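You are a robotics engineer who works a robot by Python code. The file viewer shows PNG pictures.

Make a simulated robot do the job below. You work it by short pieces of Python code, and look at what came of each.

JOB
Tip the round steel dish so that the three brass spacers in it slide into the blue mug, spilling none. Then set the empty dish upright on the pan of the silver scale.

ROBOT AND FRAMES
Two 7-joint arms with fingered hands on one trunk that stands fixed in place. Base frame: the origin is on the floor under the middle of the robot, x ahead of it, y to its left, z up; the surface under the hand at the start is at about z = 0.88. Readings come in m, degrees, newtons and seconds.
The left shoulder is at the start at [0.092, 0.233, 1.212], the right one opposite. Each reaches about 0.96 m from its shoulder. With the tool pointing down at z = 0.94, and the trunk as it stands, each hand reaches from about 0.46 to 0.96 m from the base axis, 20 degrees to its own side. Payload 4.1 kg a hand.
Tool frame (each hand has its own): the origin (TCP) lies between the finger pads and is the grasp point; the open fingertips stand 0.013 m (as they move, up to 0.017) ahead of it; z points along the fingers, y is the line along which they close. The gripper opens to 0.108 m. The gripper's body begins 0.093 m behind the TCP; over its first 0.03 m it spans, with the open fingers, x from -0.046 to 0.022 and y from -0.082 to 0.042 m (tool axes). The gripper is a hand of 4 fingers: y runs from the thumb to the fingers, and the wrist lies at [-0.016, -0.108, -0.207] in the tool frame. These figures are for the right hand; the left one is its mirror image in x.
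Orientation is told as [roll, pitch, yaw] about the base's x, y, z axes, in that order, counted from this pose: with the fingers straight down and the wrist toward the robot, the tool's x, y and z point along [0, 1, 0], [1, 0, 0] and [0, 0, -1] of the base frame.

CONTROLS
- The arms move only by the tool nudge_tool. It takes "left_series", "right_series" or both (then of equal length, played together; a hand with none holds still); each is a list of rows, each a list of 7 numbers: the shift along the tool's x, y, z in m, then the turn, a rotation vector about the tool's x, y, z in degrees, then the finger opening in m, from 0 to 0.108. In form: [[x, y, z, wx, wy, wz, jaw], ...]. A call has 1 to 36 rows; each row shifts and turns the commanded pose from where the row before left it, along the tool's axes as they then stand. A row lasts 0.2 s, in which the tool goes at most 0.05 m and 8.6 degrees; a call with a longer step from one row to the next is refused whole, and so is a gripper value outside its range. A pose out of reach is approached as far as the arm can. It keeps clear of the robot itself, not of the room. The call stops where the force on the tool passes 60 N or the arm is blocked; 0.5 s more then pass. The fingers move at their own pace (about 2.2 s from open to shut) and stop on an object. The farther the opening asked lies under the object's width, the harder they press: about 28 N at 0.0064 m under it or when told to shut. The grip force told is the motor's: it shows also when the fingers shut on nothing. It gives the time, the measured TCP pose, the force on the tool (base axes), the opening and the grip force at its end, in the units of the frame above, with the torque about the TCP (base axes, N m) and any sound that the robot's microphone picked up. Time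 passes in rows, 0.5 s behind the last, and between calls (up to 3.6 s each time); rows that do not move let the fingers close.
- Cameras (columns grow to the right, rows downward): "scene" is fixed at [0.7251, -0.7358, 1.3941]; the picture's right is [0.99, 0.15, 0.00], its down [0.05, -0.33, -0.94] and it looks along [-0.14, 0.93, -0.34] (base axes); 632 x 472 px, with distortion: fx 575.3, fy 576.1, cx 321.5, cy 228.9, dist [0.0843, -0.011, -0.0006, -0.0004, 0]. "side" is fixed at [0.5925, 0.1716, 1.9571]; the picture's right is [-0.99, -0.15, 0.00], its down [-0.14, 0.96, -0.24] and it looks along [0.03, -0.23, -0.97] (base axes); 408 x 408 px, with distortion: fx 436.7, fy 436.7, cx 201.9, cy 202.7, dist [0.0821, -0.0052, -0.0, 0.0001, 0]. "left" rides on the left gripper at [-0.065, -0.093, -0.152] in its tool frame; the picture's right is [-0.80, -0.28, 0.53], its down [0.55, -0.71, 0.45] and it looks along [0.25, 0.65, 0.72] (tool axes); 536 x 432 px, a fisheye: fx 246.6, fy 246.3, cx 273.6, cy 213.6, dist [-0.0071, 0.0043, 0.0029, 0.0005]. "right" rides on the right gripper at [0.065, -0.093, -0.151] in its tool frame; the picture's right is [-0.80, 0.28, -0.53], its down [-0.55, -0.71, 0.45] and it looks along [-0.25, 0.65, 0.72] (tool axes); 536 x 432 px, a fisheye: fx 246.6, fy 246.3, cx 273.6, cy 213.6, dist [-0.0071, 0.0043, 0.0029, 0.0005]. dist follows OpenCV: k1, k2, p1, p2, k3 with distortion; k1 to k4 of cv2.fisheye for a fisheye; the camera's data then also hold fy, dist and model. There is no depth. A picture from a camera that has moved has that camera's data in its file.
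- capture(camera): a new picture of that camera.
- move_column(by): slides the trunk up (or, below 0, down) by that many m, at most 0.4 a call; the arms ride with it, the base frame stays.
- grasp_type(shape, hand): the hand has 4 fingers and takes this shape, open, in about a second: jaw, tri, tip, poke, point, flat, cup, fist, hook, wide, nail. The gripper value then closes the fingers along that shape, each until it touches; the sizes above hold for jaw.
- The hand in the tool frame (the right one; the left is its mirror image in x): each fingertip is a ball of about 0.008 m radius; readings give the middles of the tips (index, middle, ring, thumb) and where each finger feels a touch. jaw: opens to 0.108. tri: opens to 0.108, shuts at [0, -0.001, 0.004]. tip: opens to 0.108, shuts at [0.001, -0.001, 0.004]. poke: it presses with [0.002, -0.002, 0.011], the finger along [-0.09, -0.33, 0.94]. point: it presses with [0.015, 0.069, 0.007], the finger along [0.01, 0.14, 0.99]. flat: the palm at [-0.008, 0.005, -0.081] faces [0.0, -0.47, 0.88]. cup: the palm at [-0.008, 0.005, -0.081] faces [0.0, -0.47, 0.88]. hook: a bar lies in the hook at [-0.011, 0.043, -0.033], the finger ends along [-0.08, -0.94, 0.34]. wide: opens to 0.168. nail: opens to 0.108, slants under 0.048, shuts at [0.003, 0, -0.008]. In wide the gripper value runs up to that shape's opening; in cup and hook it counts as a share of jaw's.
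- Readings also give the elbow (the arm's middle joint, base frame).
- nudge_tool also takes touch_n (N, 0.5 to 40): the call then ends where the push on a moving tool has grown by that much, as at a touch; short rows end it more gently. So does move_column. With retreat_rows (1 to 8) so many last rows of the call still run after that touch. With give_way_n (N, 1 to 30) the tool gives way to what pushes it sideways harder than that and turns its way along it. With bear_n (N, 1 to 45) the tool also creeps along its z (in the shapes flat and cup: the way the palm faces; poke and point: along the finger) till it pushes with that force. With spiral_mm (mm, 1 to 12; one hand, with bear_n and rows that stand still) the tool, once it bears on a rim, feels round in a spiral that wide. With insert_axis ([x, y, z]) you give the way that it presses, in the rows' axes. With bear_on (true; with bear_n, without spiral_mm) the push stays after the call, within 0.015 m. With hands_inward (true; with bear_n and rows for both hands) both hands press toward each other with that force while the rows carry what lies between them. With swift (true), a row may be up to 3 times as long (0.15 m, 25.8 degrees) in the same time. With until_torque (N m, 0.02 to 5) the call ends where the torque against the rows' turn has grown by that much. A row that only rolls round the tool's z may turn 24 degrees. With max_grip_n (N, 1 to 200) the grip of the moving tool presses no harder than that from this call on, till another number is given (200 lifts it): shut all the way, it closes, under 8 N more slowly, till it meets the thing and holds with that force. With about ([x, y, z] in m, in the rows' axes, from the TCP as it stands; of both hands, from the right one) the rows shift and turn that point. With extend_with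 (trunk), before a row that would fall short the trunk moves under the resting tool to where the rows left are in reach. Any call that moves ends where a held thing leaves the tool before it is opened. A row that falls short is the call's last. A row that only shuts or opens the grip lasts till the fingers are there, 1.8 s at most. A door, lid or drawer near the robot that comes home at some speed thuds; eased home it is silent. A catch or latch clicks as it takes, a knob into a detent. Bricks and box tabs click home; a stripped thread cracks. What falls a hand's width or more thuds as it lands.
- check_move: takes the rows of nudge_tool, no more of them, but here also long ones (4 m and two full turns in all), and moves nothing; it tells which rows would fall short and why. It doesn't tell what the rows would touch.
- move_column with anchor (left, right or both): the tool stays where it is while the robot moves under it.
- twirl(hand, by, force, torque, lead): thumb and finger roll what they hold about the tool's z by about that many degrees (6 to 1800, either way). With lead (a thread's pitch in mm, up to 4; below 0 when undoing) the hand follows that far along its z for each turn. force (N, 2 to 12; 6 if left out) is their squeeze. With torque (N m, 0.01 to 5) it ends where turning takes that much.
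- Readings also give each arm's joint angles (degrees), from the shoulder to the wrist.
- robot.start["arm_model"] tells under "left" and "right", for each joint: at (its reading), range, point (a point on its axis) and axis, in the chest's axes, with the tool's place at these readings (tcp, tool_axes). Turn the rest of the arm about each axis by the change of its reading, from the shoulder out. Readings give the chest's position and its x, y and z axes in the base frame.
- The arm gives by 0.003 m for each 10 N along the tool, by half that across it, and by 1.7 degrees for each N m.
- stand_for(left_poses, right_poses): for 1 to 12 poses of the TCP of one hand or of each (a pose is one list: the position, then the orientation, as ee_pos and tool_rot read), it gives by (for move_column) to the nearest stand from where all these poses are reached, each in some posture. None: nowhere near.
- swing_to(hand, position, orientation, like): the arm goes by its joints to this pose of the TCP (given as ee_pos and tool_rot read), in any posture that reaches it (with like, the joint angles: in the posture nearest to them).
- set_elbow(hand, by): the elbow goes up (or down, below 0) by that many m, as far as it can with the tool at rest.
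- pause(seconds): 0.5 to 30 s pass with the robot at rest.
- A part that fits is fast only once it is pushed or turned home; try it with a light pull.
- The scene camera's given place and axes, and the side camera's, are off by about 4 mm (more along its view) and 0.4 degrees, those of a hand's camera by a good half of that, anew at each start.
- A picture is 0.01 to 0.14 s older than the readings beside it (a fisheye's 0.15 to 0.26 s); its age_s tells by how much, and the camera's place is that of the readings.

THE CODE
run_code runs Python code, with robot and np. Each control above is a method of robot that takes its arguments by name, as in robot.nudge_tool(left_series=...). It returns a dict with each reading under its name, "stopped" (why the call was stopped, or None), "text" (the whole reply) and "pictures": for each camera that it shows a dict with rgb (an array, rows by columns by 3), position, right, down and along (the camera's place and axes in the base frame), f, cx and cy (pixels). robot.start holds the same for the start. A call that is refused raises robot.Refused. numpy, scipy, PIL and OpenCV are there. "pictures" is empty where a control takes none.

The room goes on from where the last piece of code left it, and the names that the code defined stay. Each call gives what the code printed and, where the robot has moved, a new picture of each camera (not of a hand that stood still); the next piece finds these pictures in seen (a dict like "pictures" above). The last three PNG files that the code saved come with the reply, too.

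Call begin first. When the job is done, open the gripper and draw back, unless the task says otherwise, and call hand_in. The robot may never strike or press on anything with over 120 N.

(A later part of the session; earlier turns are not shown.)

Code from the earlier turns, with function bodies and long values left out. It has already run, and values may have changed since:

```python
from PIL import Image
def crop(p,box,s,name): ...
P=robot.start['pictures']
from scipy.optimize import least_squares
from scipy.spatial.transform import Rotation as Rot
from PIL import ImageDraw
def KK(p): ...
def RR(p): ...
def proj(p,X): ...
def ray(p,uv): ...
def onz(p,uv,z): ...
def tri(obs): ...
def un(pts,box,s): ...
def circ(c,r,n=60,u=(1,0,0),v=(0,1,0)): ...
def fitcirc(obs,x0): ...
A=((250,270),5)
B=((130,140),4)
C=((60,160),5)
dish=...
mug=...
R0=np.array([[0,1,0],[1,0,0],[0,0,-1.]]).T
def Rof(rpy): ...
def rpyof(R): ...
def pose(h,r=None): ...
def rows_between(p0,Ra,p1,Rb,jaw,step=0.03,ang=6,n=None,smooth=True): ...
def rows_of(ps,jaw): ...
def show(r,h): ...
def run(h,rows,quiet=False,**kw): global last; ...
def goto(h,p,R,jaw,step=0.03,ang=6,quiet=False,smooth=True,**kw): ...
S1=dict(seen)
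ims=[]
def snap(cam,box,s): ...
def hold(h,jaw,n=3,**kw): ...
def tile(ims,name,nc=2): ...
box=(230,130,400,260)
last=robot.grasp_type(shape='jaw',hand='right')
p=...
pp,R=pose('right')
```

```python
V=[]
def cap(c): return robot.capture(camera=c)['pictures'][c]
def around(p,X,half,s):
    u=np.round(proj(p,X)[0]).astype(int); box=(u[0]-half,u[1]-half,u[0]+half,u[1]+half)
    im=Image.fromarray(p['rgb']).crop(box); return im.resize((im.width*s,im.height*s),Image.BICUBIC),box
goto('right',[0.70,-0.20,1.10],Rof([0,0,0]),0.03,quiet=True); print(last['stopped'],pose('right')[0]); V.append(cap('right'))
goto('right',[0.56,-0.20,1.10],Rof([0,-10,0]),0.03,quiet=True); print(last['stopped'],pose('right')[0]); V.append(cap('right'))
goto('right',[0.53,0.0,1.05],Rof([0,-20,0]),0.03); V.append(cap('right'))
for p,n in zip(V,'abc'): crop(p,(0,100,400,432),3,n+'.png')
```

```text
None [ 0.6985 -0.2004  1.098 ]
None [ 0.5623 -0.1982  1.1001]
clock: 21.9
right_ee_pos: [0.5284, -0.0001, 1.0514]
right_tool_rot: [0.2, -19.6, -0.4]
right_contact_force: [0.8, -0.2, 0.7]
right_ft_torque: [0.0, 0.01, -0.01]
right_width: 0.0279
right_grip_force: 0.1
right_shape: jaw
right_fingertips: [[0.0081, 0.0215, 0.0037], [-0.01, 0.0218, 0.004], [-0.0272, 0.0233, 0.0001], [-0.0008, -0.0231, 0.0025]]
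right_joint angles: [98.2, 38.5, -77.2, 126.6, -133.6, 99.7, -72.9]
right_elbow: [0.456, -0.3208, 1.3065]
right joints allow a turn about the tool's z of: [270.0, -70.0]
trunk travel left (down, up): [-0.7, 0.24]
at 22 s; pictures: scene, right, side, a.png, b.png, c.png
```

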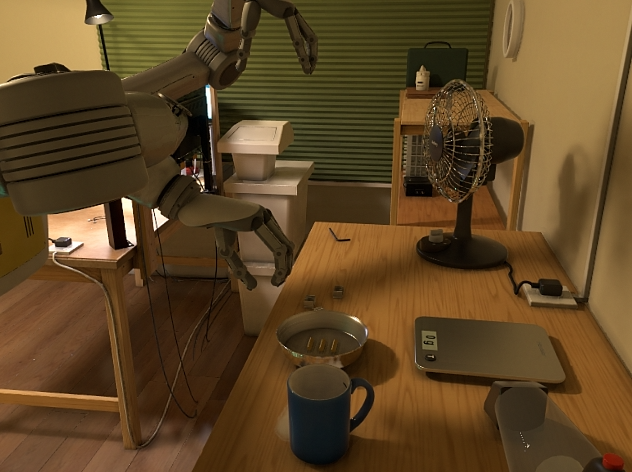

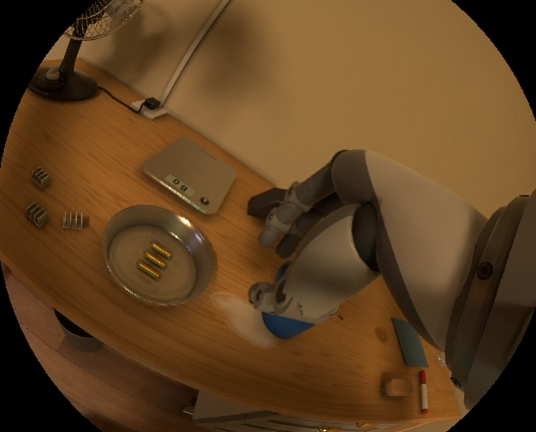

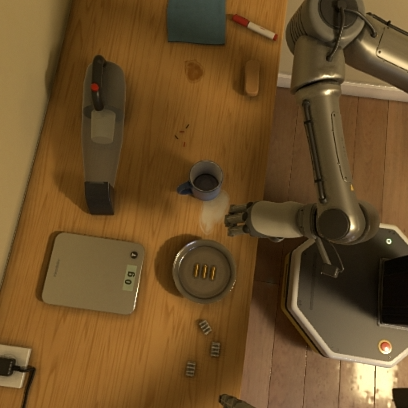

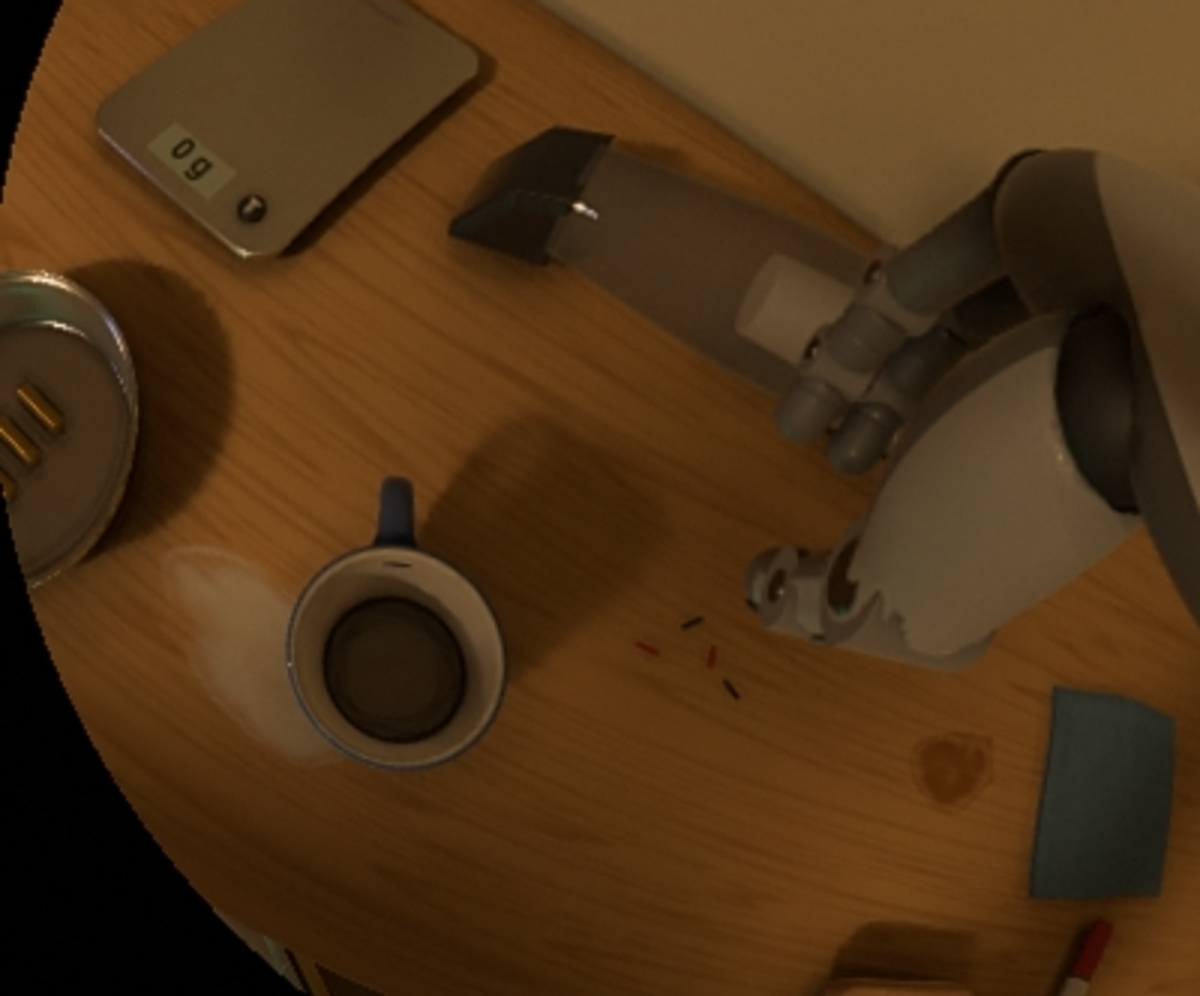

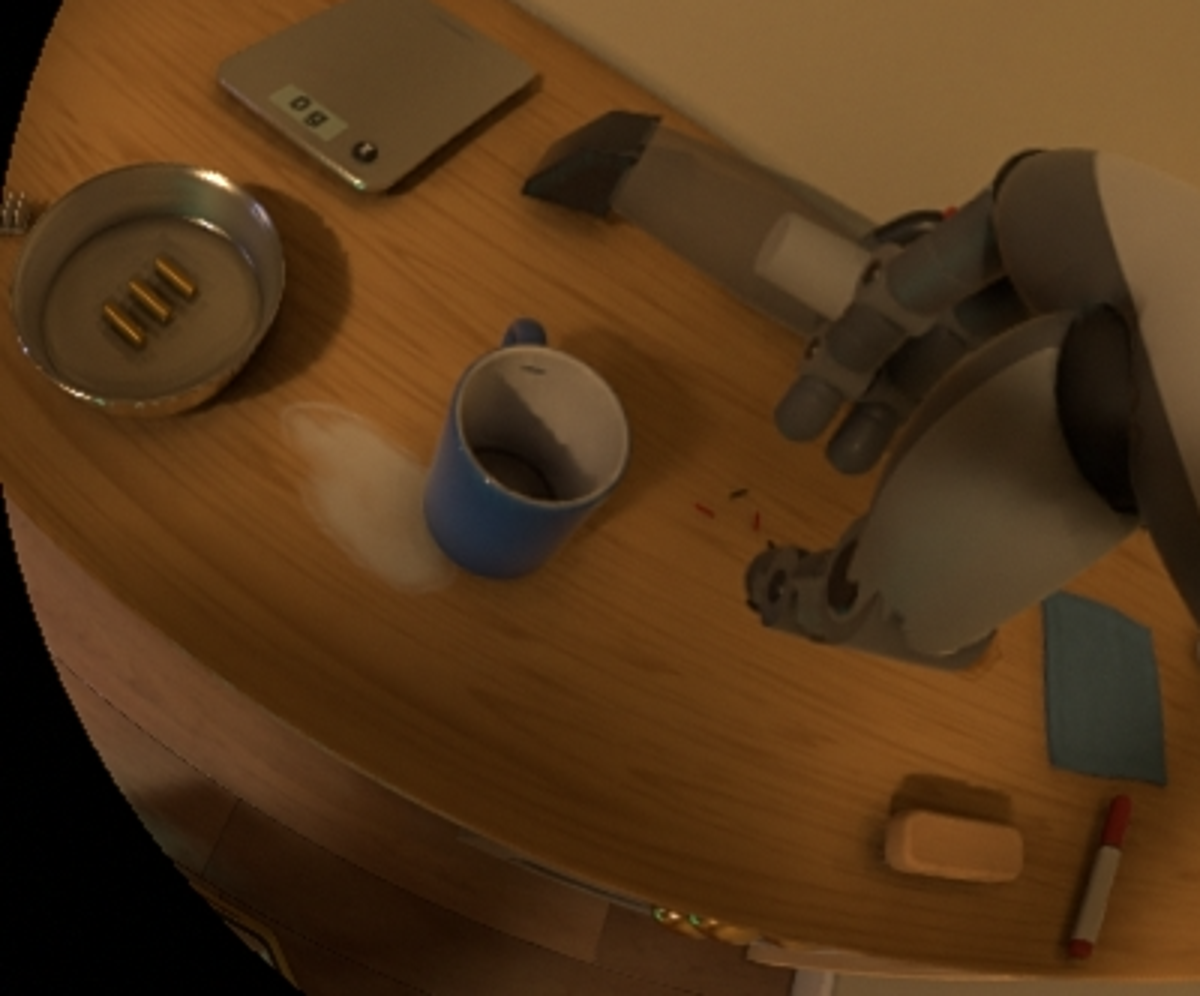

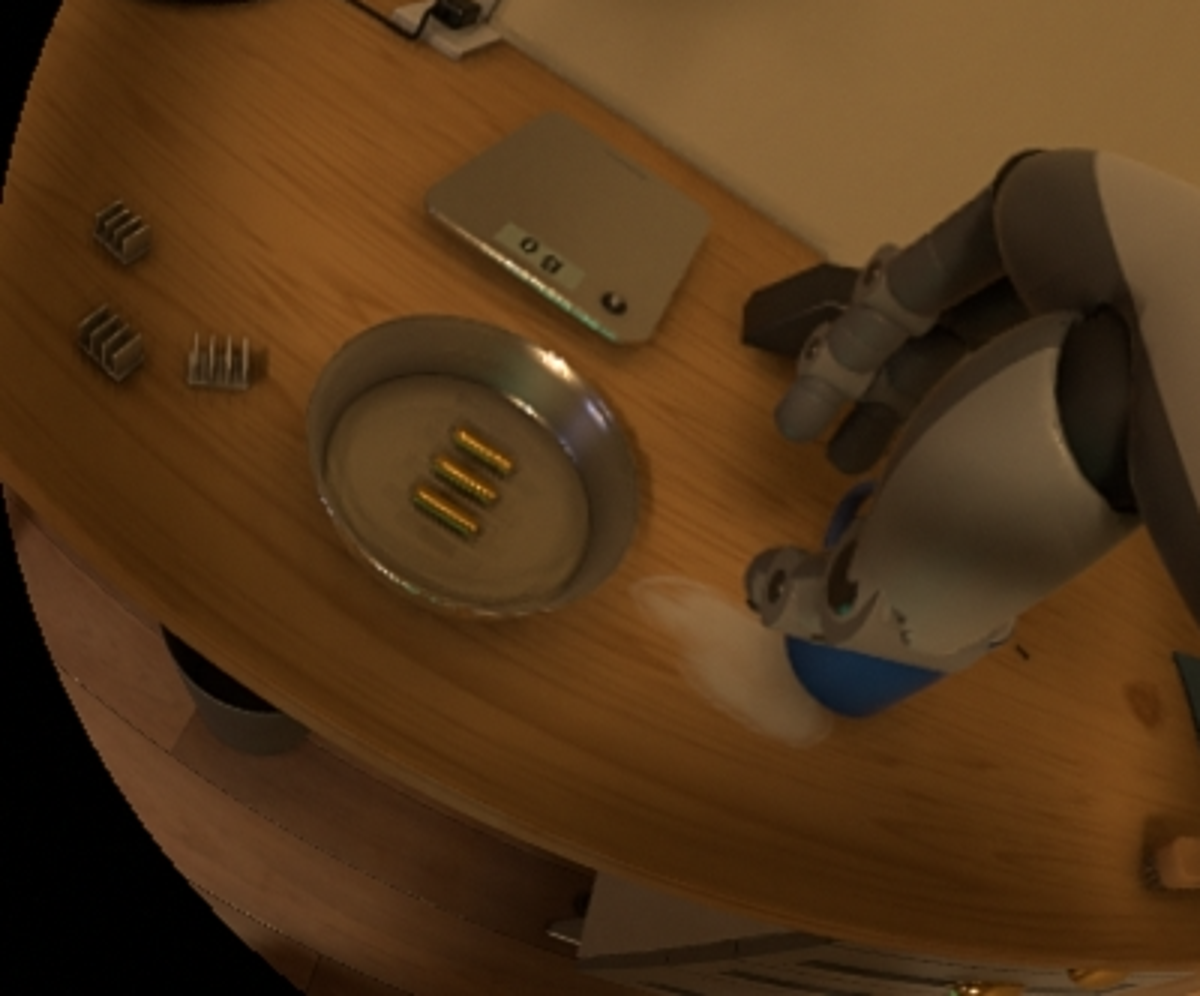

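```python
D=((0,100),3); E=((85,210),7); SA=((400,300),5); SB=((30,220),6); L=((310,120),5)
cams={'sc':('scene',P['scene']),'sd':('side',P['side']),'r0':('right',P['right']),'r1':('right',S1['right']),'va':('right',V[0]),'vb':('right',V[1]),'vc':('right',V[2]),'l0':('left',P['left'])}
pts={'s1':{'sc':un((300,368),*A),'sd':un((331,532),*B),'r0':un((243,382),*C),'r1':un((390,567),*E),'vb':un((125,324),*D),'vc':un((447,511),*D),'l0':un((593,564),*L)},
's2':{'sc':un((360,373),*A),'sd':un((299,527),*B),'r0':un((267,349),*C),'r1':un((434,486),*E),'vb':un((150,301),*D),'vc':un((465,480),*D),'l0':un((570,533),*L)},
's3':{'sc':un((420,378),*A),'sd':un((266,522),*B),'r0':un((291,317),*C),'r1':un((479,412),*E),'va':un((41,408),*D),'vb':un((176,278),*D),'vc':un((484,451),*D),'l0':un((546,503),*L)},
'btn':{'sc':un((152,286),*SA),'sd':un((624,209),*SB),'r0':un((484,122),*C),'va':un((251,208),*D),'vb':un((364,151),*D),'vc':un((614,302),*D),'l0':un((399,285),*L)},
'zero':{'sc':un((153,186),*SA),'sd':un((589,372),*SB),'r0':un((395,59),*C),'va':un((183,148),*D),'vb':un((299,104),*D),'vc':un((529,245),*D),'l0':un((306,348),*L)},
'mark':{'sc':un((475,576),*A),'r0':un((691,432),*C),'va':un((397,565),*D),'vb':un((533,370),*D)},
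'w1':{'va':un((647,649),*D),'vb':un((705,511),*D),'r0':un((881,543),*C),'l0':un((838,68),*L),'sd':un((221,122),(140,120),5)},
'w2':{'va':un((692,623),*D),'vb':un((738,494),*D),'r0':un((921,522),*C),'sd':un((182,85),(140,120),5)},
'w3':{'va':un((731,689),*D),'vc':un((1021,652),*D),'r0':un((958,588),*C),'sd':un((237,32),(140,120),5),'l0':un((900,66),*L)}}
cir={'drim':{'sc':dish[0][1],'sd':dish[1][1],'r0':dish[2][1],'r1':un([(88,470),(797,480),(430,113),(440,832),(190,720),(690,240),(200,195),(700,725)],*E),'vb':un([(10,295),(285,270),(155,163),(70,392),(230,182),(70,192)],*D),'vc':un([(307,430),(640,490),(430,315),(490,616),(390,578),(570,368),(345,345)],*D)},
'dfloor':{'r1':un([(150,480),(712,500),(410,211),(440,781),(240,700),(610,292),(235,280),(640,690)],*E),'sd':un([(298,424),(298,633),(403,527),(193,527)],*B),'vc':un([(325,460),(425,372),(530,410),(592,510),(365,390)],*D),'sc':un([(360,291),(250,310),(500,322)],*A)},
'mrim':{'sc':mug[0][1],'sd':mug[1][1],'r0':mug[2][1],'va':un([(286,655),(507,660),(395,545),(397,770),(318,578),(475,738),(318,738),(475,578)],*D),'vb':un([(454,410),(630,440),(525,345),(555,508)],*D)}}
cn=['scene','side','right','left']
def corr(p,d):
    q=dict(p); R=RR(p); q['position']=p['position']+d[:3]@R; R2=Rot.from_rotvec(d[3:]).as_matrix()@R
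    q['right'],q['down'],q['along']=R2; return q
pk=list(pts); ck=list(cir)
x0=np.r_[np.zeros(24),np.concatenate([tri([(cams[c][1],uv) for c,uv in pts[k].items()])[0] for k in pk]),[.6,.084,.921,.075,.6,.084,.89,.06,.63,-.13,.976,.039]]
def cres(p,uv,c,r,u=(1,0,0),v=(0,1,0)):
    q=proj(p,circ(c,r,241,u,v)); a=q[:-1];b=q[1:]; i=np.argmin(np.linalg.norm(uv[:,None]-(a+b)[None]/2,axis=2),axis=1)
    t=b[i]-a[i]; t/=np.linalg.norm(t,axis=1,keepdims=True); w=uv-a[i]; return t[:,0]*w[:,1]-t[:,1]*w[:,0]
def f(x):
    cc={k:corr(p,x[6*cn.index(n):6*cn.index(n)+6]) for k,(n,p) in cams.items()}; o=[]
    for i in range(4):
        s=1 if i<2 else .6; o+=list(x[6*i:6*i+3]/(0.004*s)*0.4)+list(x[6*i+3:6*i+6]/(np.radians(.4)*s)*0.4)
    for i,k in enumerate(pk):
        for c,uv in pts[k].items(): o+=list(proj(cc[c],x[24+3*i:27+3*i])[0]-uv)
    b=24+3*len(pk)
    for i,k in enumerate(ck):
        y=x[b+4*i:b+4*i+4]
        for c,uv in cir[k].items(): o+=list(cres(cc[c],uv,y[:3],y[3]))
    return np.array(o)
r=least_squares(f,x0,x_scale=0.01); x=r.x
print('rms',np.sqrt(np.mean(r.fun[24:]**2)),np.abs(r.fun).max())
CD={n:x[6*i:6*i+6] for i,n in enumerate(cn)}
for n in cn: print(n,CD[n][:3],np.degrees(CD[n][3:]))
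for i,k in enumerate(pk): print(k,x[24+3*i:27+3*i])
for i,k in enumerate(ck): print(k,x[24+3*len(pk)+4*i:][:4])
sd=corr(P['side'],CD['side'])
zs=x[24+3*pk.index('zero')+2]
print(onz(sd,un([(160,72),(695,145),(618,575),(62,495)],*SB),zs))
```

```text
rms 0.5844880253073343 4.256377641130257
scene [-0.003  -0.      0.0044] [-0.044   0.2614  0.0634]
side [ 0.0005 -0.0007  0.0057] [ 0.2453 -0.0793  0.0865]
right [-0.0031  0.0009  0.0055] [-0.3759  0.1877 -0.3025]
left [0.0028 0.0006 0.0037] [ 0.1271  0.2269 -1.1056]
s1 [0.5775 0.0847 0.8993]
s2 [0.5973 0.0851 0.8989]
s3 [0.6174 0.0851 0.899 ]
btn [0.7707 0.0714 0.9014]
zero [0.7728 0.1356 0.9001]
mark [ 0.6565 -0.1102  0.9617]
w1 [ 0.6967 -0.2304  0.8897]
w2 [ 0.7216 -0.2483  0.8827]
w3 [ 0.698  -0.2824  0.8803]
drim [0.5979 0.0847 0.9227 0.0744]
dfloor [0.5987 0.0852 0.8946 0.0626]
mrim [ 0.6258 -0.1271  0.9761  0.039 ]
[[0.965  0.0433 0.9001]
 [0.7477 0.0412 0.9001]
 [0.7468 0.2094 0.9001]
 [0.9635 0.2097 0.9001]]
at 22 s; pictures: none, as the robot has not moved
```

```python
cc={k:corr(p,CD[n]) for k,(n,p) in cams.items()}
for i,k in enumerate(pk): print(k,{c:np.round(proj(cc[c],x[24+3*i:27+3*i])[0]-uv,1).tolist() for c,uv in pts[k].items()})
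del pts['w1']['l0'],pts['w3']['l0']
r=least_squares(f,x,x_scale=0.01,loss='soft_l1',f_scale=0.4); x=r.x
print('rms',np.sqrt(np.mean(r.fun[24:]**2)),np.abs(r.fun).max())
CD={n:x[6*i:6*i+6] for i,n in enumerate(cn)}
for n in cn: print(n,CD[n][:3],np.degrees(CD[n][3:]))
for i,k in enumerate(pk): print(k,x[24+3*i:27+3*i])
for i,k in enumerate(ck): print(k,x[24+3*len(pk)+4*i:][:4])
def over(p,name,curves,box,s,gain=1.6):
    im=Image.fromarray(np.clip(p['rgb']*gain,0,255).astype('uint8')).crop(box); im=im.resize((im.width*s,im.height*s),Image.BICUBIC); d=ImageDraw.Draw(im)
    q=corr(p,CD[name])
    for c,col in curves:
        for u in (proj(q,c)-np.array(box[:2])+0.5)*s-0.5: d.ellipse([u[0]-1,u[1]-1,u[0]+1,u[1]+1],fill=col)
    return im
b=24+3*len(pk); dr=x[b:b+4]; df=x[b+4:b+8]; mr=x[b+8:b+12]
cv=[(circ(dr[:3],dr[3]),'red'),(circ(df[:3],df[3]),'cyan'),(circ(mr[:3],mr[3]),'red'),(circ([mr[0],mr[1],0.88],mr[3]),'yellow')]
over(P['scene'],'scene',cv,(265,295,385,472),6).save('a.png')
over(V[1],'right',cv,(0,140,220,300),6).save('b.png')
```

```text
s1 {'sc': [-0.0, 0.1], 'sd': [0.2, -0.3], 'r0': [0.3, -0.5], 'r1': [-0.4, 0.0], 'vb': [-0.0, 0.2], 'vc': [-0.4, -0.1], 'l0': [0.3, -0.7]}
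s2 {'sc': [-0.0, 0.2], 'sd': [-0.0, -0.1], 'r0': [0.1, -0.2], 'r1': [-0.5, 0.4], 'vb': [0.2, -0.1], 'vc': [-0.2, -0.1], 'l0': [0.0, -0.5]}
s3 {'sc': [0.1, 0.0], 'sd': [-0.1, -0.1], 'r0': [0.0, -0.0], 'r1': [-0.4, 0.1], 'va': [-0.0, 0.4], 'vb': [0.1, -0.1], 'vc': [-0.2, -0.1], 'l0': [0.1, -0.5]}
btn {'sc': [-0.2, -0.2], 'sd': [0.0, 0.2], 'r0': [-0.3, 0.1], 'va': [0.3, -0.0], 'vb': [0.2, 0.2], 'vc': [0.1, 0.3], 'l0': [-0.6, -0.3]}
zero {'sc': [-0.2, -0.2], 'sd': [-0.0, 0.0], 'r0': [-0.1, -0.2], 'va': [0.2, 0.3], 'vb': [0.3, -0.0], 'vc': [0.0, 0.2], 'l0': [-0.5, 0.1]}
mark {'sc': [0.0, -0.1], 'r0': [0.2, 0.1], 'va': [0.1, -0.1], 'vb': [-0.1, 0.2]}
w1 {'va': [1.1, -0.0], 'vb': [0.6, -1.8], 'r0': [-0.0, -0.9], 'l0': [1.9, 4.3], 'sd': [0.4, -0.3]}
w2 {'va': [0.5, 0.3], 'vb': [-0.1, -0.1], 'r0': [-0.3, -0.2], 'sd': [-0.1, 0.3]}
w3 {'va': [0.2, 0.5], 'vc': [-0.2, 0.9], 'r0': [-0.7, -0.1], 'sd': [-0.1, 0.5], 'l0': [-1.2, -2.0]}
rms 0.40810481194521814 2.276074589012347
scene [-0.0017  0.0015  0.0021] [-0.1029  0.2483  0.1047]
side [ 0.0005 -0.0018  0.0072] [0.1711 0.0198 0.1304]
right [-0.0008  0.001   0.0077] [-0.3597  0.187  -0.3676]
left [-0.0001  0.0013  0.0015] [ 0.2628  0.0586 -0.068 ]
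s1 [0.5795 0.0821 0.8999]
s2 [0.5993 0.0826 0.8995]
s3 [0.6194 0.0826 0.8995]
btn [0.7728 0.069  0.9018]
zero [0.7749 0.1334 0.9004]
mark [ 0.6584 -0.1125  0.9619]
w1 [ 0.7005 -0.2349  0.881 ]
w2 [ 0.7239 -0.2509  0.882 ]
w3 [ 0.7003 -0.2841  0.8819]
drim [0.5999 0.0822 0.9232 0.0743]
dfloor [0.6006 0.0828 0.8951 0.0626]
mrim [ 0.6278 -0.1296  0.9762  0.0388]
at 22 s; pictures: a.png, b.png
```

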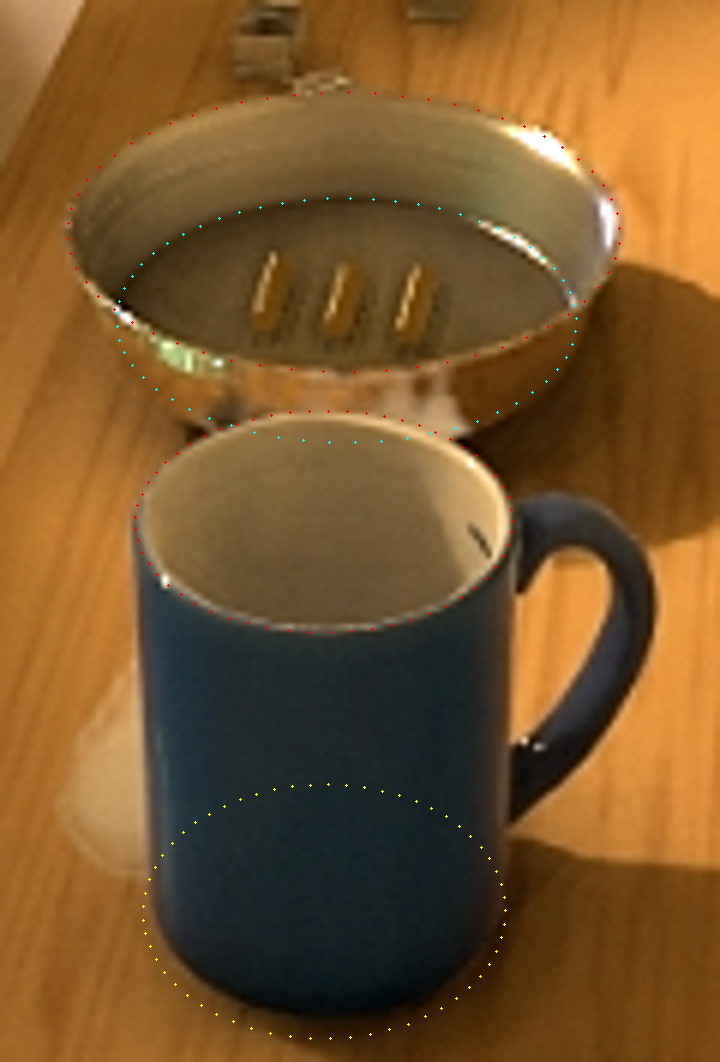

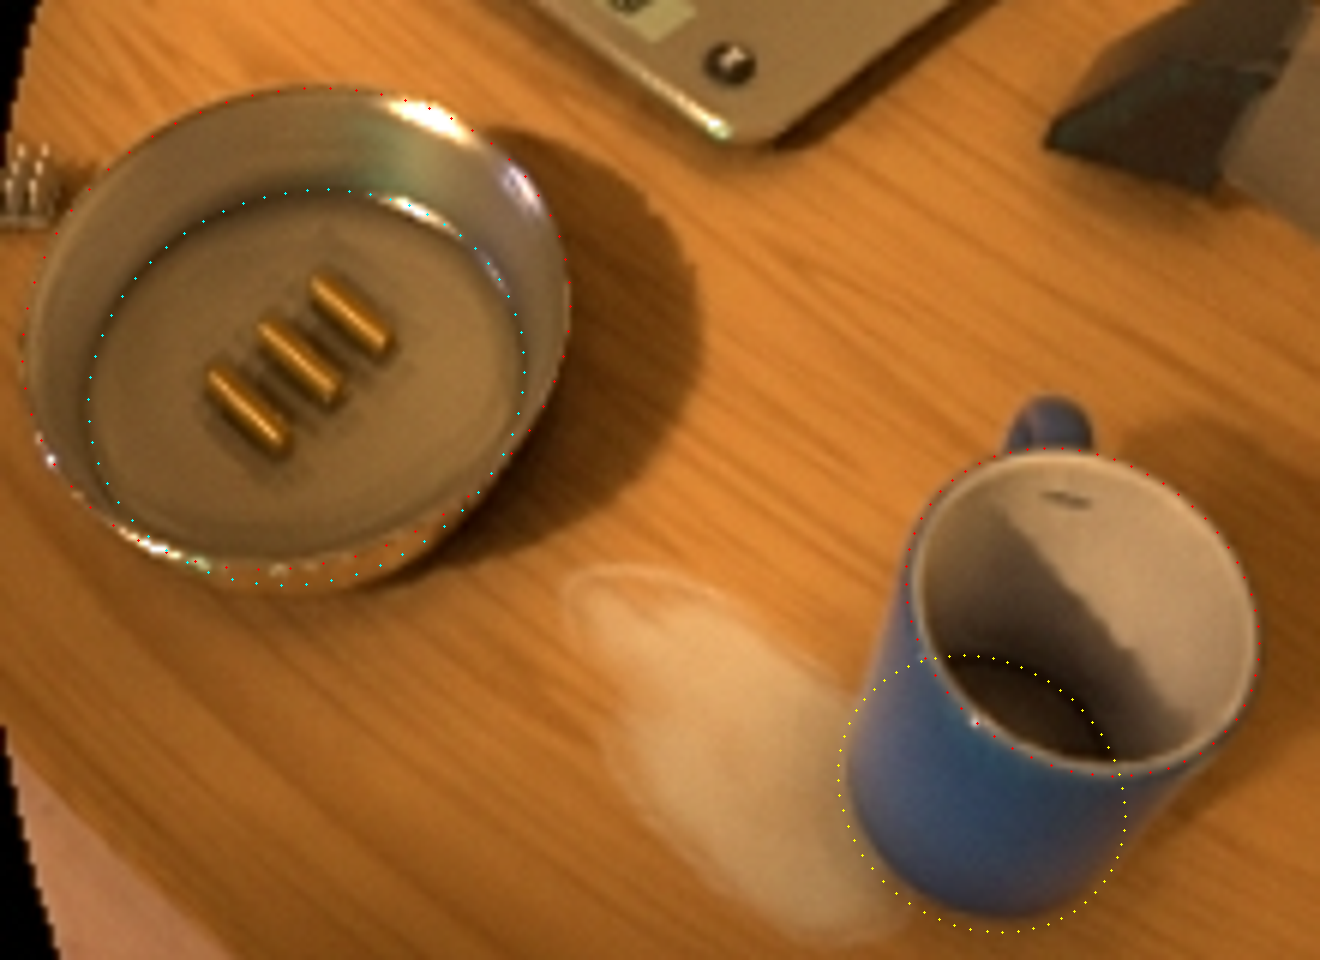

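```python
DC=np.array([0.5999,0.0822,0.9232]); DRr=0.0743; MC=np.array([0.6278,-0.1296,0.9762]); MRr=0.0388
def Rz(a): return Rot.from_euler('z',a,degrees=True).as_matrix()
def Rx(a): return Rot.from_euler('x',a,degrees=True).as_matrix()
def graspp(yaw):
    R=Rof([0,-20,yaw]); p=DC+Rz(yaw)@np.array([-0.0686,0.005,-0.0142]); return p,R
def test(h,ps,jaw=0.03):
    c=robot.check_move(**{h+'_series':rows_of([pose(h)]+ps,jaw)}); return c['text']
for gy,py in [(0,0),(20,0),(20,20)]:
    pg,Rg=graspp(gy)
    T=lambda c,Rd:(c+Rd@Rz(-gy)@(pg-DC),Rd@Rz(-gy)@Rg)   # dish rim centre c, dish attitude Rd
    ps=[(pg-0.06*Rg[:,2],Rg),(pg,Rg),(pg+[0,0,0.12],Rg)]
    for t in (0,30,60,90,110):
        Rd=Rz(py)@Rx(t); lip=MC+[0,0,0.01+max(0,0.04*(1-t/70))]; ps.append(T(lip+Rd@[0,DRr,0],Rd))
    ps+=[T(np.array([0.63,0,1.08]),Rz(py)),T(np.array([0.865,0.126,1.0]),Rz(20)),T(np.array([0.865,0.126,0.942]),Rz(20))]
    print(gy,py,test('right',ps)); print()
```

```text
0 0 every row is in reach
right fingertips at the last pose, as now bent (base frame): [[0.817, 0.122, 0.931], [0.823, 0.105, 0.932], [0.829, 0.089, 0.936], [0.78, 0.098, 0.917]]

20 0 every row is in reach
right fingertips at the last pose, as now bent (base frame): [[0.817, 0.122, 0.931], [0.823, 0.105, 0.931], [0.829, 0.089, 0.936], [0.78, 0.098, 0.917]]

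20 20 every row is in reach
right fingertips at the last pose, as now bent (base frame): [[0.817, 0.122, 0.931], [0.823, 0.105, 0.931], [0.829, 0.089, 0.936], [0.78, 0.098, 0.917]]
at 22 s; pictures: scene, side
```

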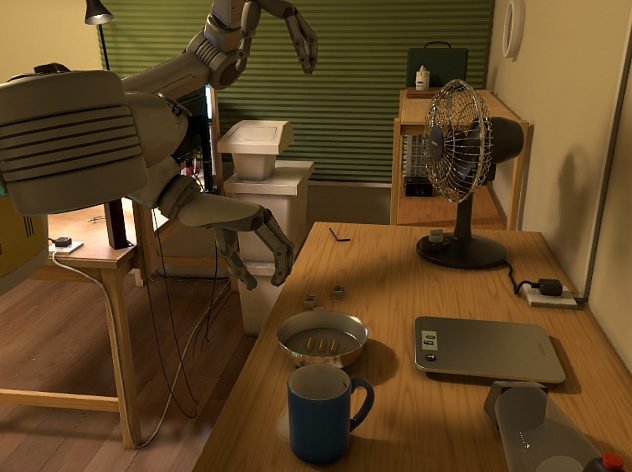

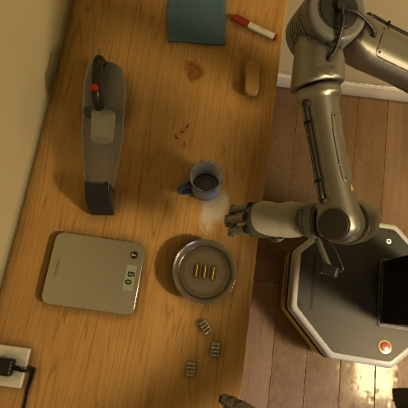

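```python
gy,py=10,10
pg,Rg=graspp(gy)
def T(c,Rd): return (c+Rd@Rz(-gy)@(pg-DC),Rd@Rz(-gy)@Rg)
for t in (0,30,60,85,105):
    Rd=Rz(py)@Rx(t); lip=MC+[0,0,0.06+max(0,0.04*(1-t/70))]; p,R=T(lip+Rd@[0,DRr,0],Rd)
    goto('right',p,R,0.03,quiet=True); q,Q=pose('right')
    print(t,last['stopped'],q-p,last['right_joint angles'],'elbow',last['right_elbow'],'wrist',q+Q@[-0.016,-0.108,-0.207],last['chest position'])
```

```text
0 None [-0.0001  0.0004 -0.0003] [95.8, 56.0, -77.8, 132.5, -135.4, 81.5, -85.6] elbow [0.408, -0.4287, 1.3191] wrist [ 0.3791 -0.1079  1.2191] [0.004, 0.001, 1.1945]
30 None [-0.0007 -0.0011 -0.0013] [82.9, 70.2, -68.1, 134.3, -137.4, 57.1, -72.1] elbow [0.3425, -0.5142, 1.2781] wrist [ 0.3929 -0.1898  1.213 ] [0.0039, -0.0, 1.194]
60 None [-0.0001 -0.0006  0.0004] [64.2, 79.1, -57.5, 133.1, -147.4, 32.2, -49.9] elbow [0.2791, -0.5667, 1.2275] wrist [ 0.4055 -0.2622  1.1692] [0.0038, -0.0003, 1.1935]
85 None [ 0.0001 -0.0008 -0.0004] [31.8, 72.9, -30.4, 126.1, -143.3, 14.2, -50.9] elbow [0.2242, -0.5857, 1.117] wrist [ 0.4159 -0.3085  1.1111] [0.0036, 0.0002, 1.1951]
105 None [ 0.0013  0.0015 -0.0004] [18.8, 64.1, -21.0, 121.3, -139.4, 3.3, -49.7] elbow [0.1937, -0.5706, 1.0397] wrist [ 0.4177 -0.322   1.061 ] [0.0037, -0.0001, 1.1937]
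at 31 s; pictures: scene, right, side
```

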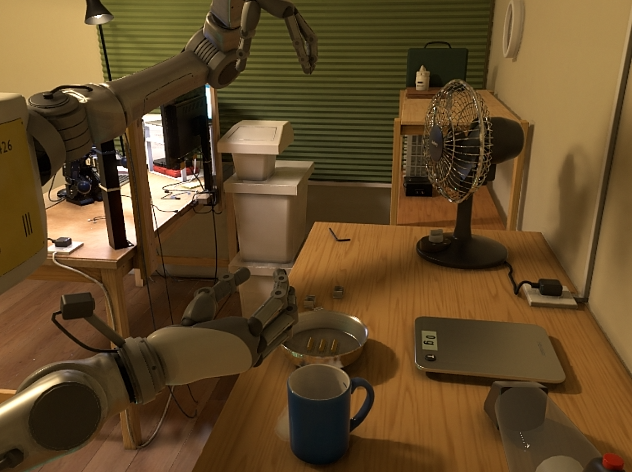

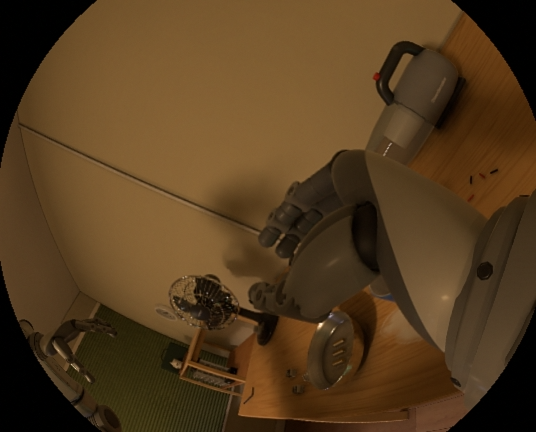

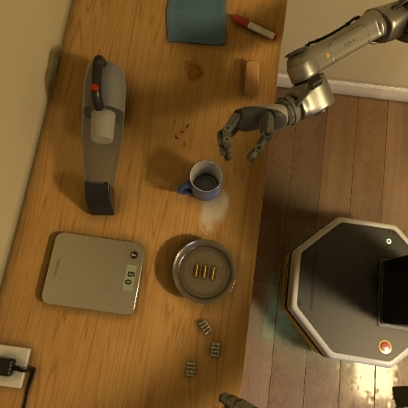

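```python
for t in (60,0):
    Rd=Rz(py)@Rx(t); lip=MC+[0,0,0.06+max(0,0.04*(1-t/70))]; p,R=T(lip+Rd@[0,DRr,0],Rd)
    goto('right',p,R,0.036,quiet=True)
goto('right',pg-0.12*Rg[:,2],Rg,0.036,quiet=True)
goto('right',pg-0.045*Rg[:,2],Rg,0.036,step=0.015)
print(pg-0.045*Rg[:,2])
def tips(h='right'):
    p,R=pose(h); return p+np.array(last[h+'_fingertips'])@R.T
def ball(p,c,r=0.008):
    d=c-p['position']; d/=np.linalg.norm(d); u=np.cross(d,[0.1,0.2,1]);u/=np.linalg.norm(u); return circ(c,r,20,u,np.cross(d,u))
def gview():
    ps=cap('scene'); pr=cap('right')
    over(ps,'scene',[(circ(DC,DRr),'red')]+[(ball(ps,t),'lime') for t in tips()],(230,260,380,380),7).save('a.png')
    over(pr,'right',[(circ(DC,DRr),'red')]+[(ball(pr,t),'lime') for t in tips()],(170,160,380,350),5).save('b.png')
gview()
```

```text
clock: 41.9
right_ee_pos: [0.5197, 0.0727, 0.9528]
right_tool_rot: [0.0, -20.1, 10.0]
right_contact_force: [-0.2, -0.2, -0.3]
right_ft_torque: [0.02, -0.01, -0.03]
right_width: 0.0343
right_grip_force: 0.2
right_shape: jaw
right_fingertips: [[0.0077, 0.0259, 0.0045], [-0.0101, 0.0249, 0.0041], [-0.027, 0.0257, -0.0003], [-0.0013, -0.0261, 0.0031]]
right_joint angles: [89.7, 26.7, -83.4, 121.9, -148.9, 95.2, -74.4]
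right_elbow: [0.4727, -0.2635, 1.2239]
right joints allow a turn about the tool's z of: [320.0, -130.0]
trunk travel left (down, up): [-0.7, 0.24]
[0.5163 0.0725 0.9513]
at 42 s; pictures: scene, right, side, a.png, b.png
```

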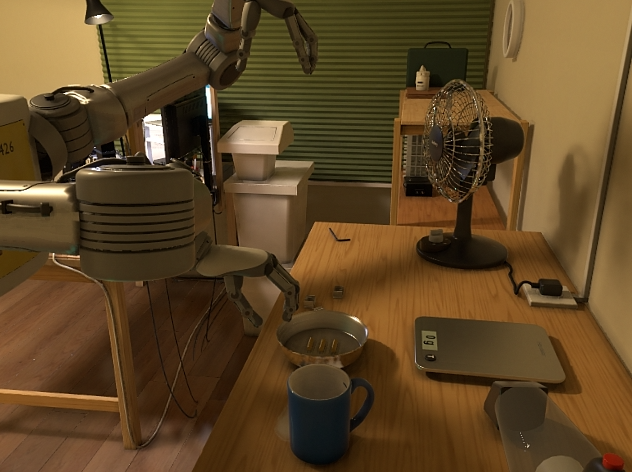

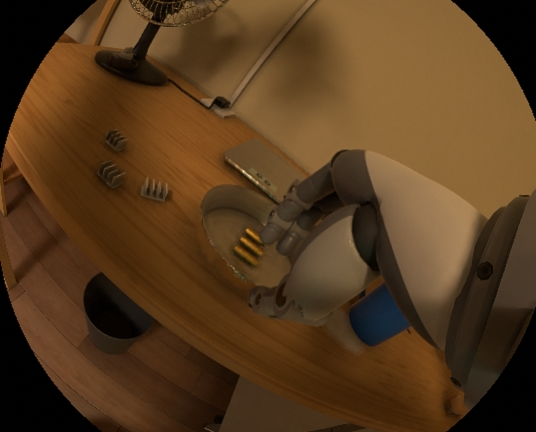

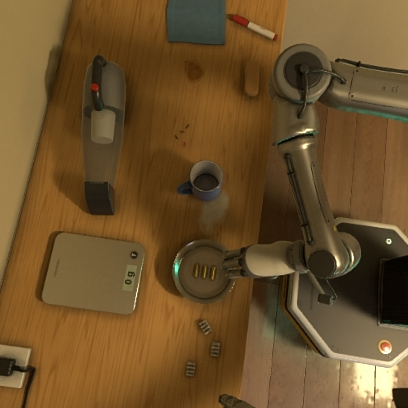

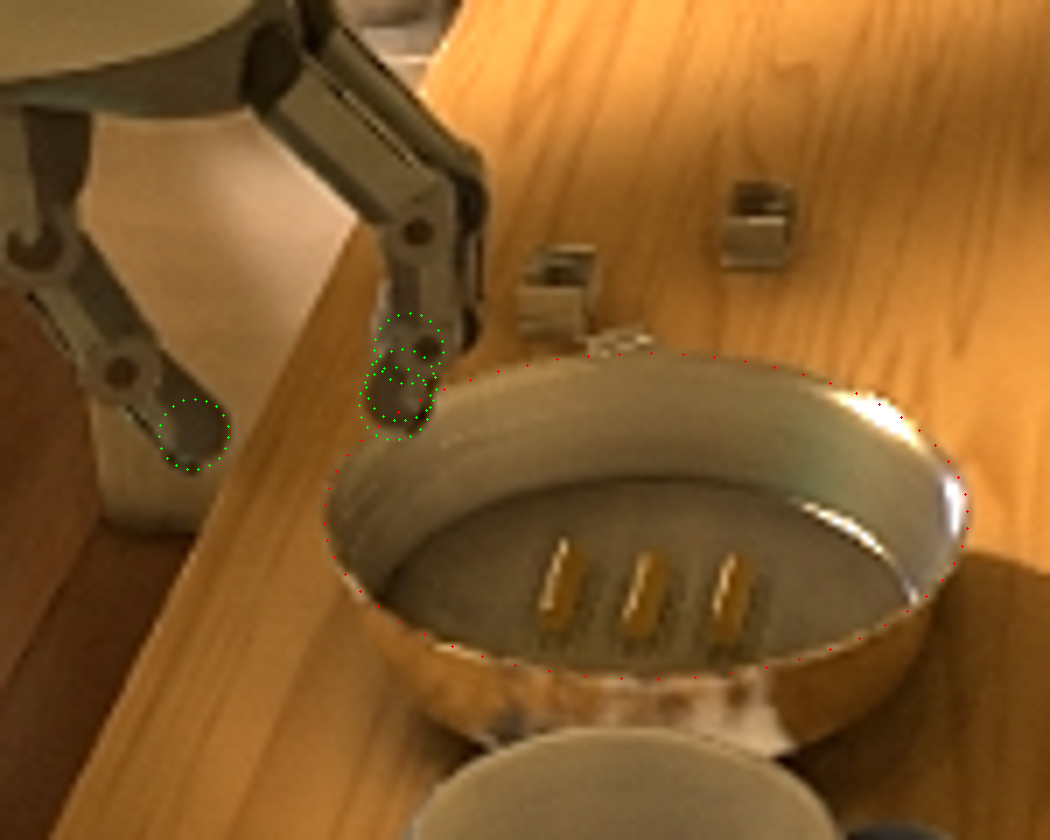

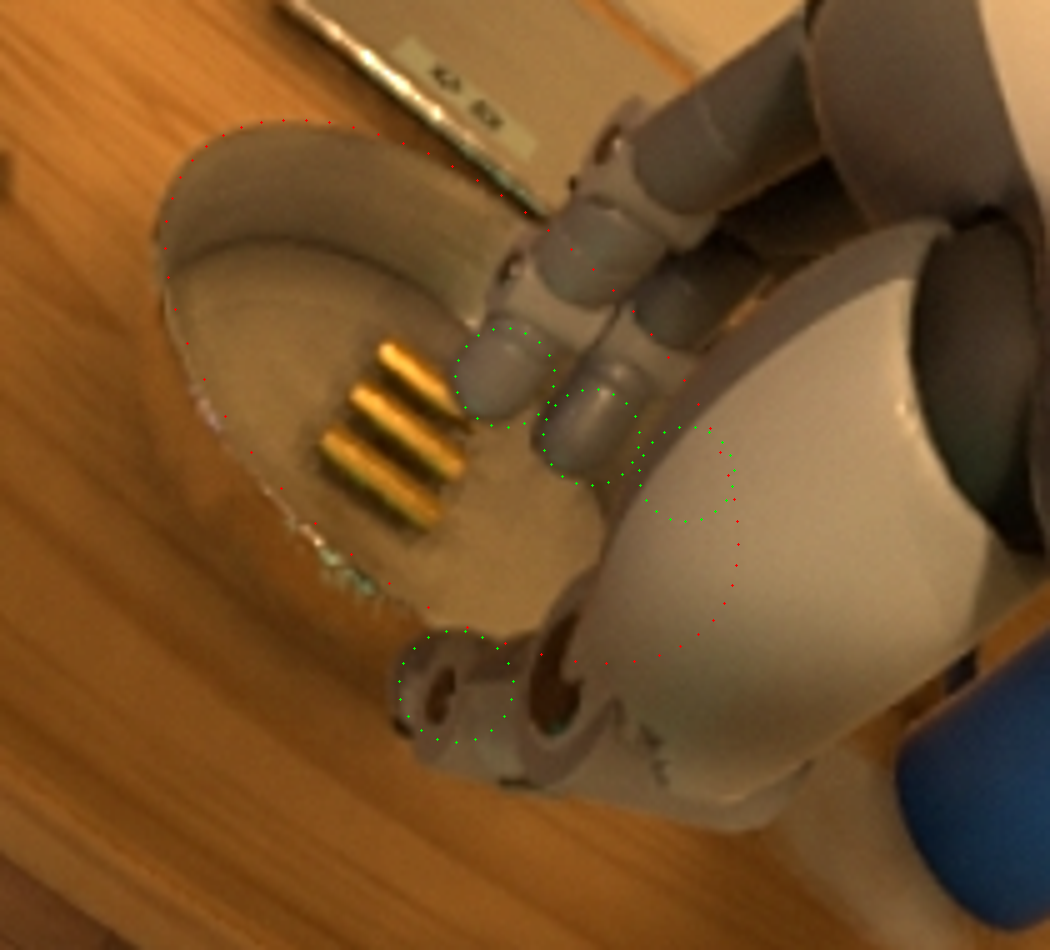

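```python
pause=robot.pause(seconds=0.5); last=pause; print(pose('right')[0])
goto('right',pg-0.02*Rg[:,2],Rg,0.03,step=0.008,quiet=True,touch_n=3); print(last['stopped'],pose('right')[0]-(pg-0.02*Rg[:,2]))
if not last['stopped']: goto('right',pg,Rg,0.03,step=0.005,touch_n=3)
print(pg,pose('right')[0]-pg); gview()
```

```text
[0.5198 0.0726 0.9529]
None [-0.0007 -0.0016  0.0002]
clock: 45.8
right_ee_pos: [0.5314, 0.0771, 0.9086]
right_tool_rot: [0.0, -20.1, 10.0]
right_contact_force: [-0.9, -0.4, 0.8]
right_ft_torque: [0.03, -0.03, 0.0]
right_width: 0.0293
right_grip_force: 0.0
right_shape: jaw
right_fingertips: [[0.0077, 0.0222, 0.0042], [-0.0104, 0.0223, 0.0033], [-0.0266, 0.0228, -0.0002], [-0.0012, -0.0229, 0.003]]
right_joint angles: [86.4, 24.7, -87.4, 118.0, -154.0, 92.2, -73.5]
right_elbow: [0.4751, -0.2586, 1.1964]
right joints allow a turn about the tool's z of: [320.0, -140.0]
trunk travel left (down, up): [-0.7, 0.24]
[0.5315 0.0752 0.909 ] [-0.0001  0.0019 -0.0004]
at 46 s; pictures: scene, right, side, a.png, b.png
```

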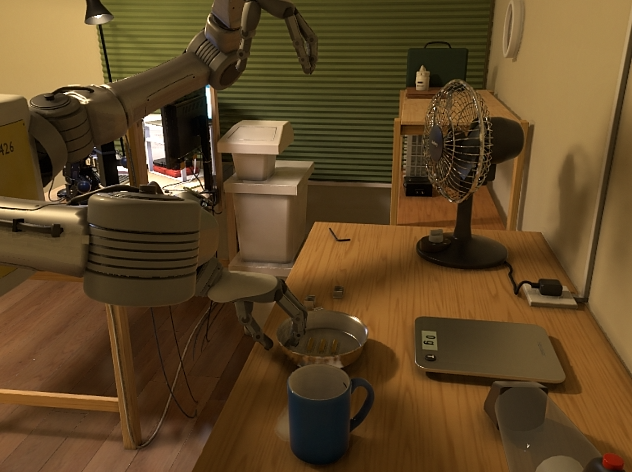

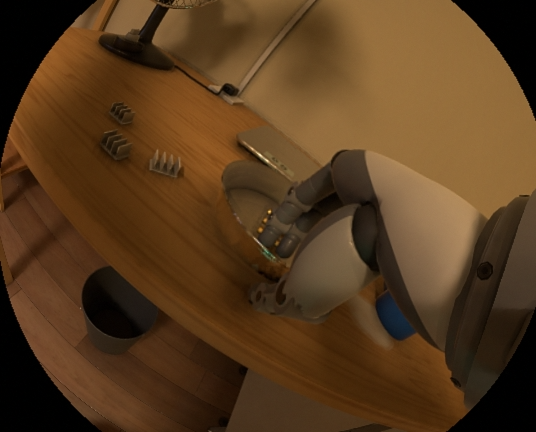

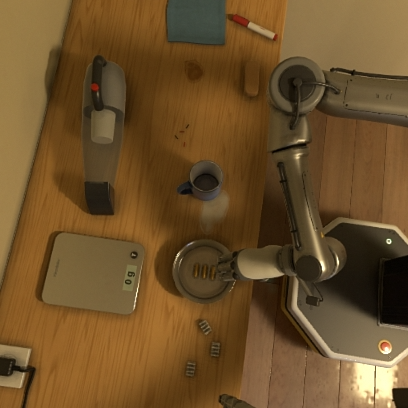

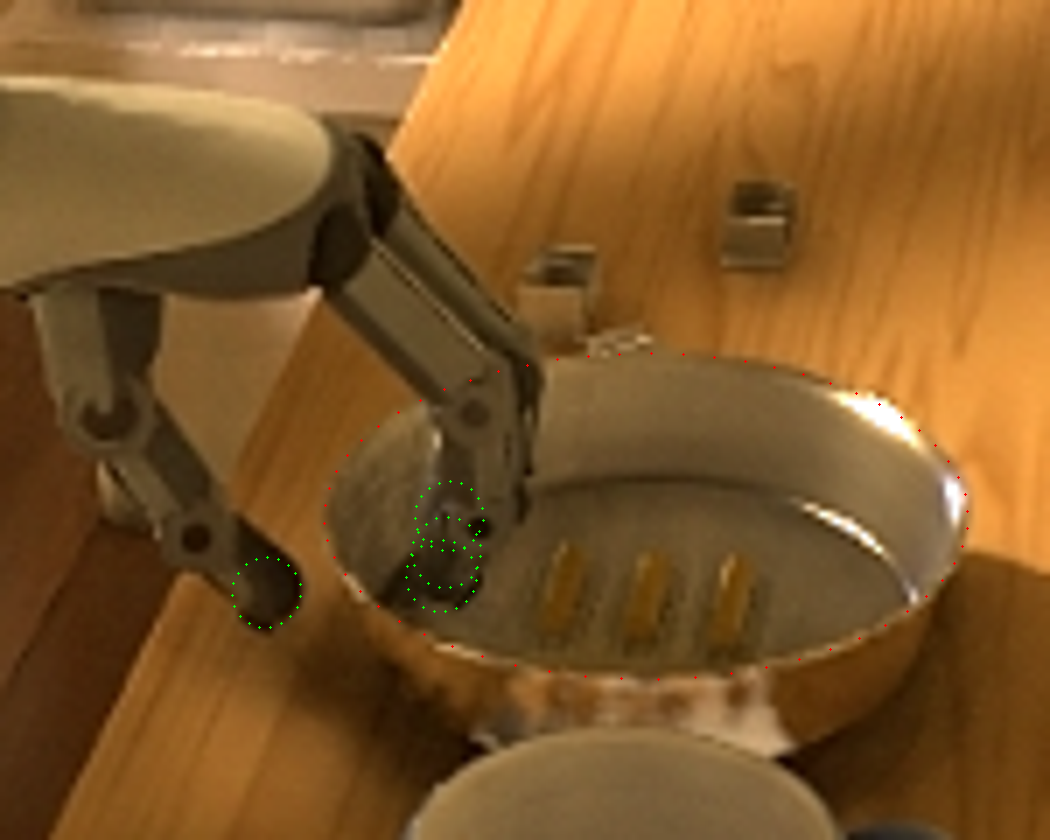

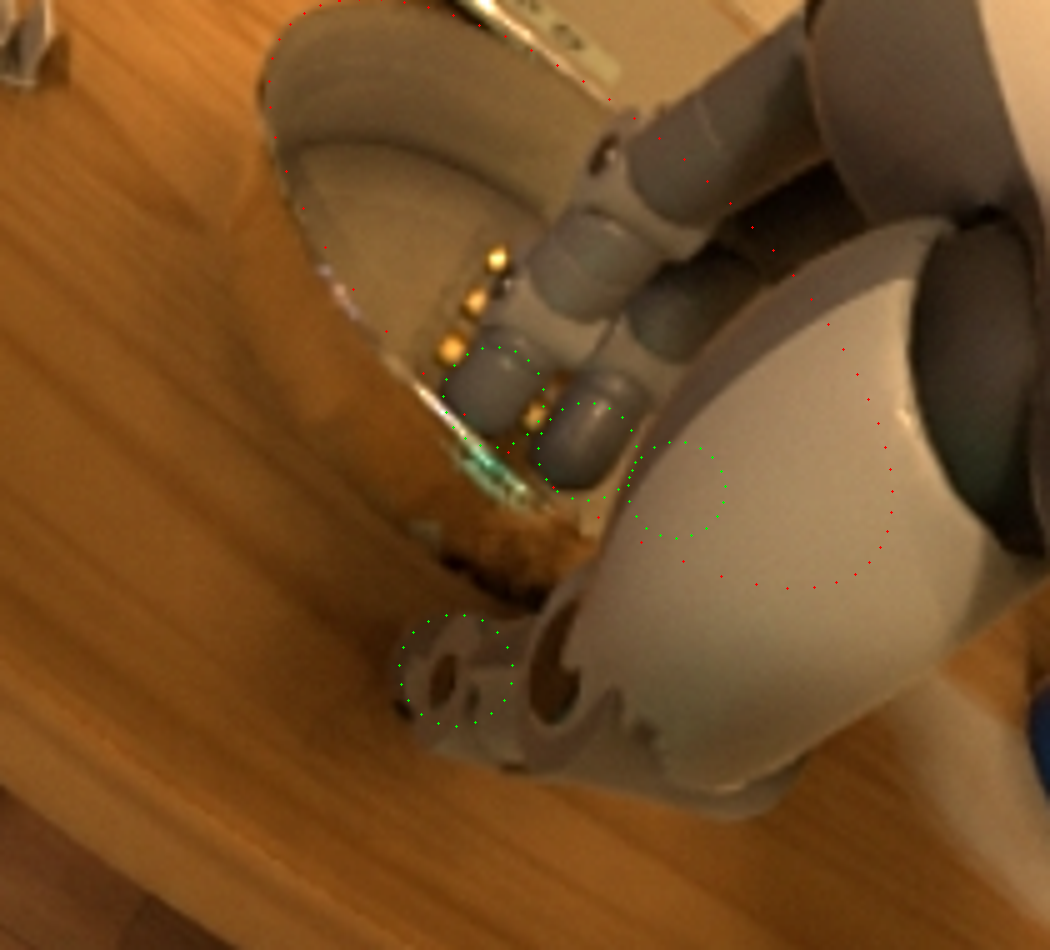

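```python
run('right',[[0,0,0,0,0,0,j] for j in (0.024,0.018,0.014,0.010,0.006,0.003,0,0,0,0)])
gview()
```

```text
clock: 50.1
right_ee_pos: [0.5318, 0.0772, 0.9073]
right_tool_rot: [-0.1, -20.1, 10.1]
right_contact_force: [-0.6, 2.1, -0.7]
right_mean force: [0.15, 0.28, 0.14]
right_ft_torque: [-0.04, -0.03, 0.09]
right_width: 0.0035
right_grip_force: 27.7
right_shape: jaw
right_fingertips: [[0.0069, 0.0086, 0.0038], [-0.0098, 0.0066, 0.0032], [-0.0277, 0.011, -0.0004], [0.0023, -0.004, 0.0011]]
right_touch: [[0.0073, 0.0048, 0.0041], [-0.0106, 0.0017, 0.0032], [-0.0287, 0.006, -0.0009], [0.0009, 0.0013, 0.0011]]
right_joint angles: [86.4, 24.7, -87.5, 118.0, -154.1, 91.9, -73.7]
right_elbow: [0.4734, -0.2574, 1.1964]
right joints allow a turn about the tool's z of: [320.0, -140.0]
trunk travel left (down, up): [-0.7, 0.24]
at 50 s; pictures: scene, right, side, a.png, b.png
```

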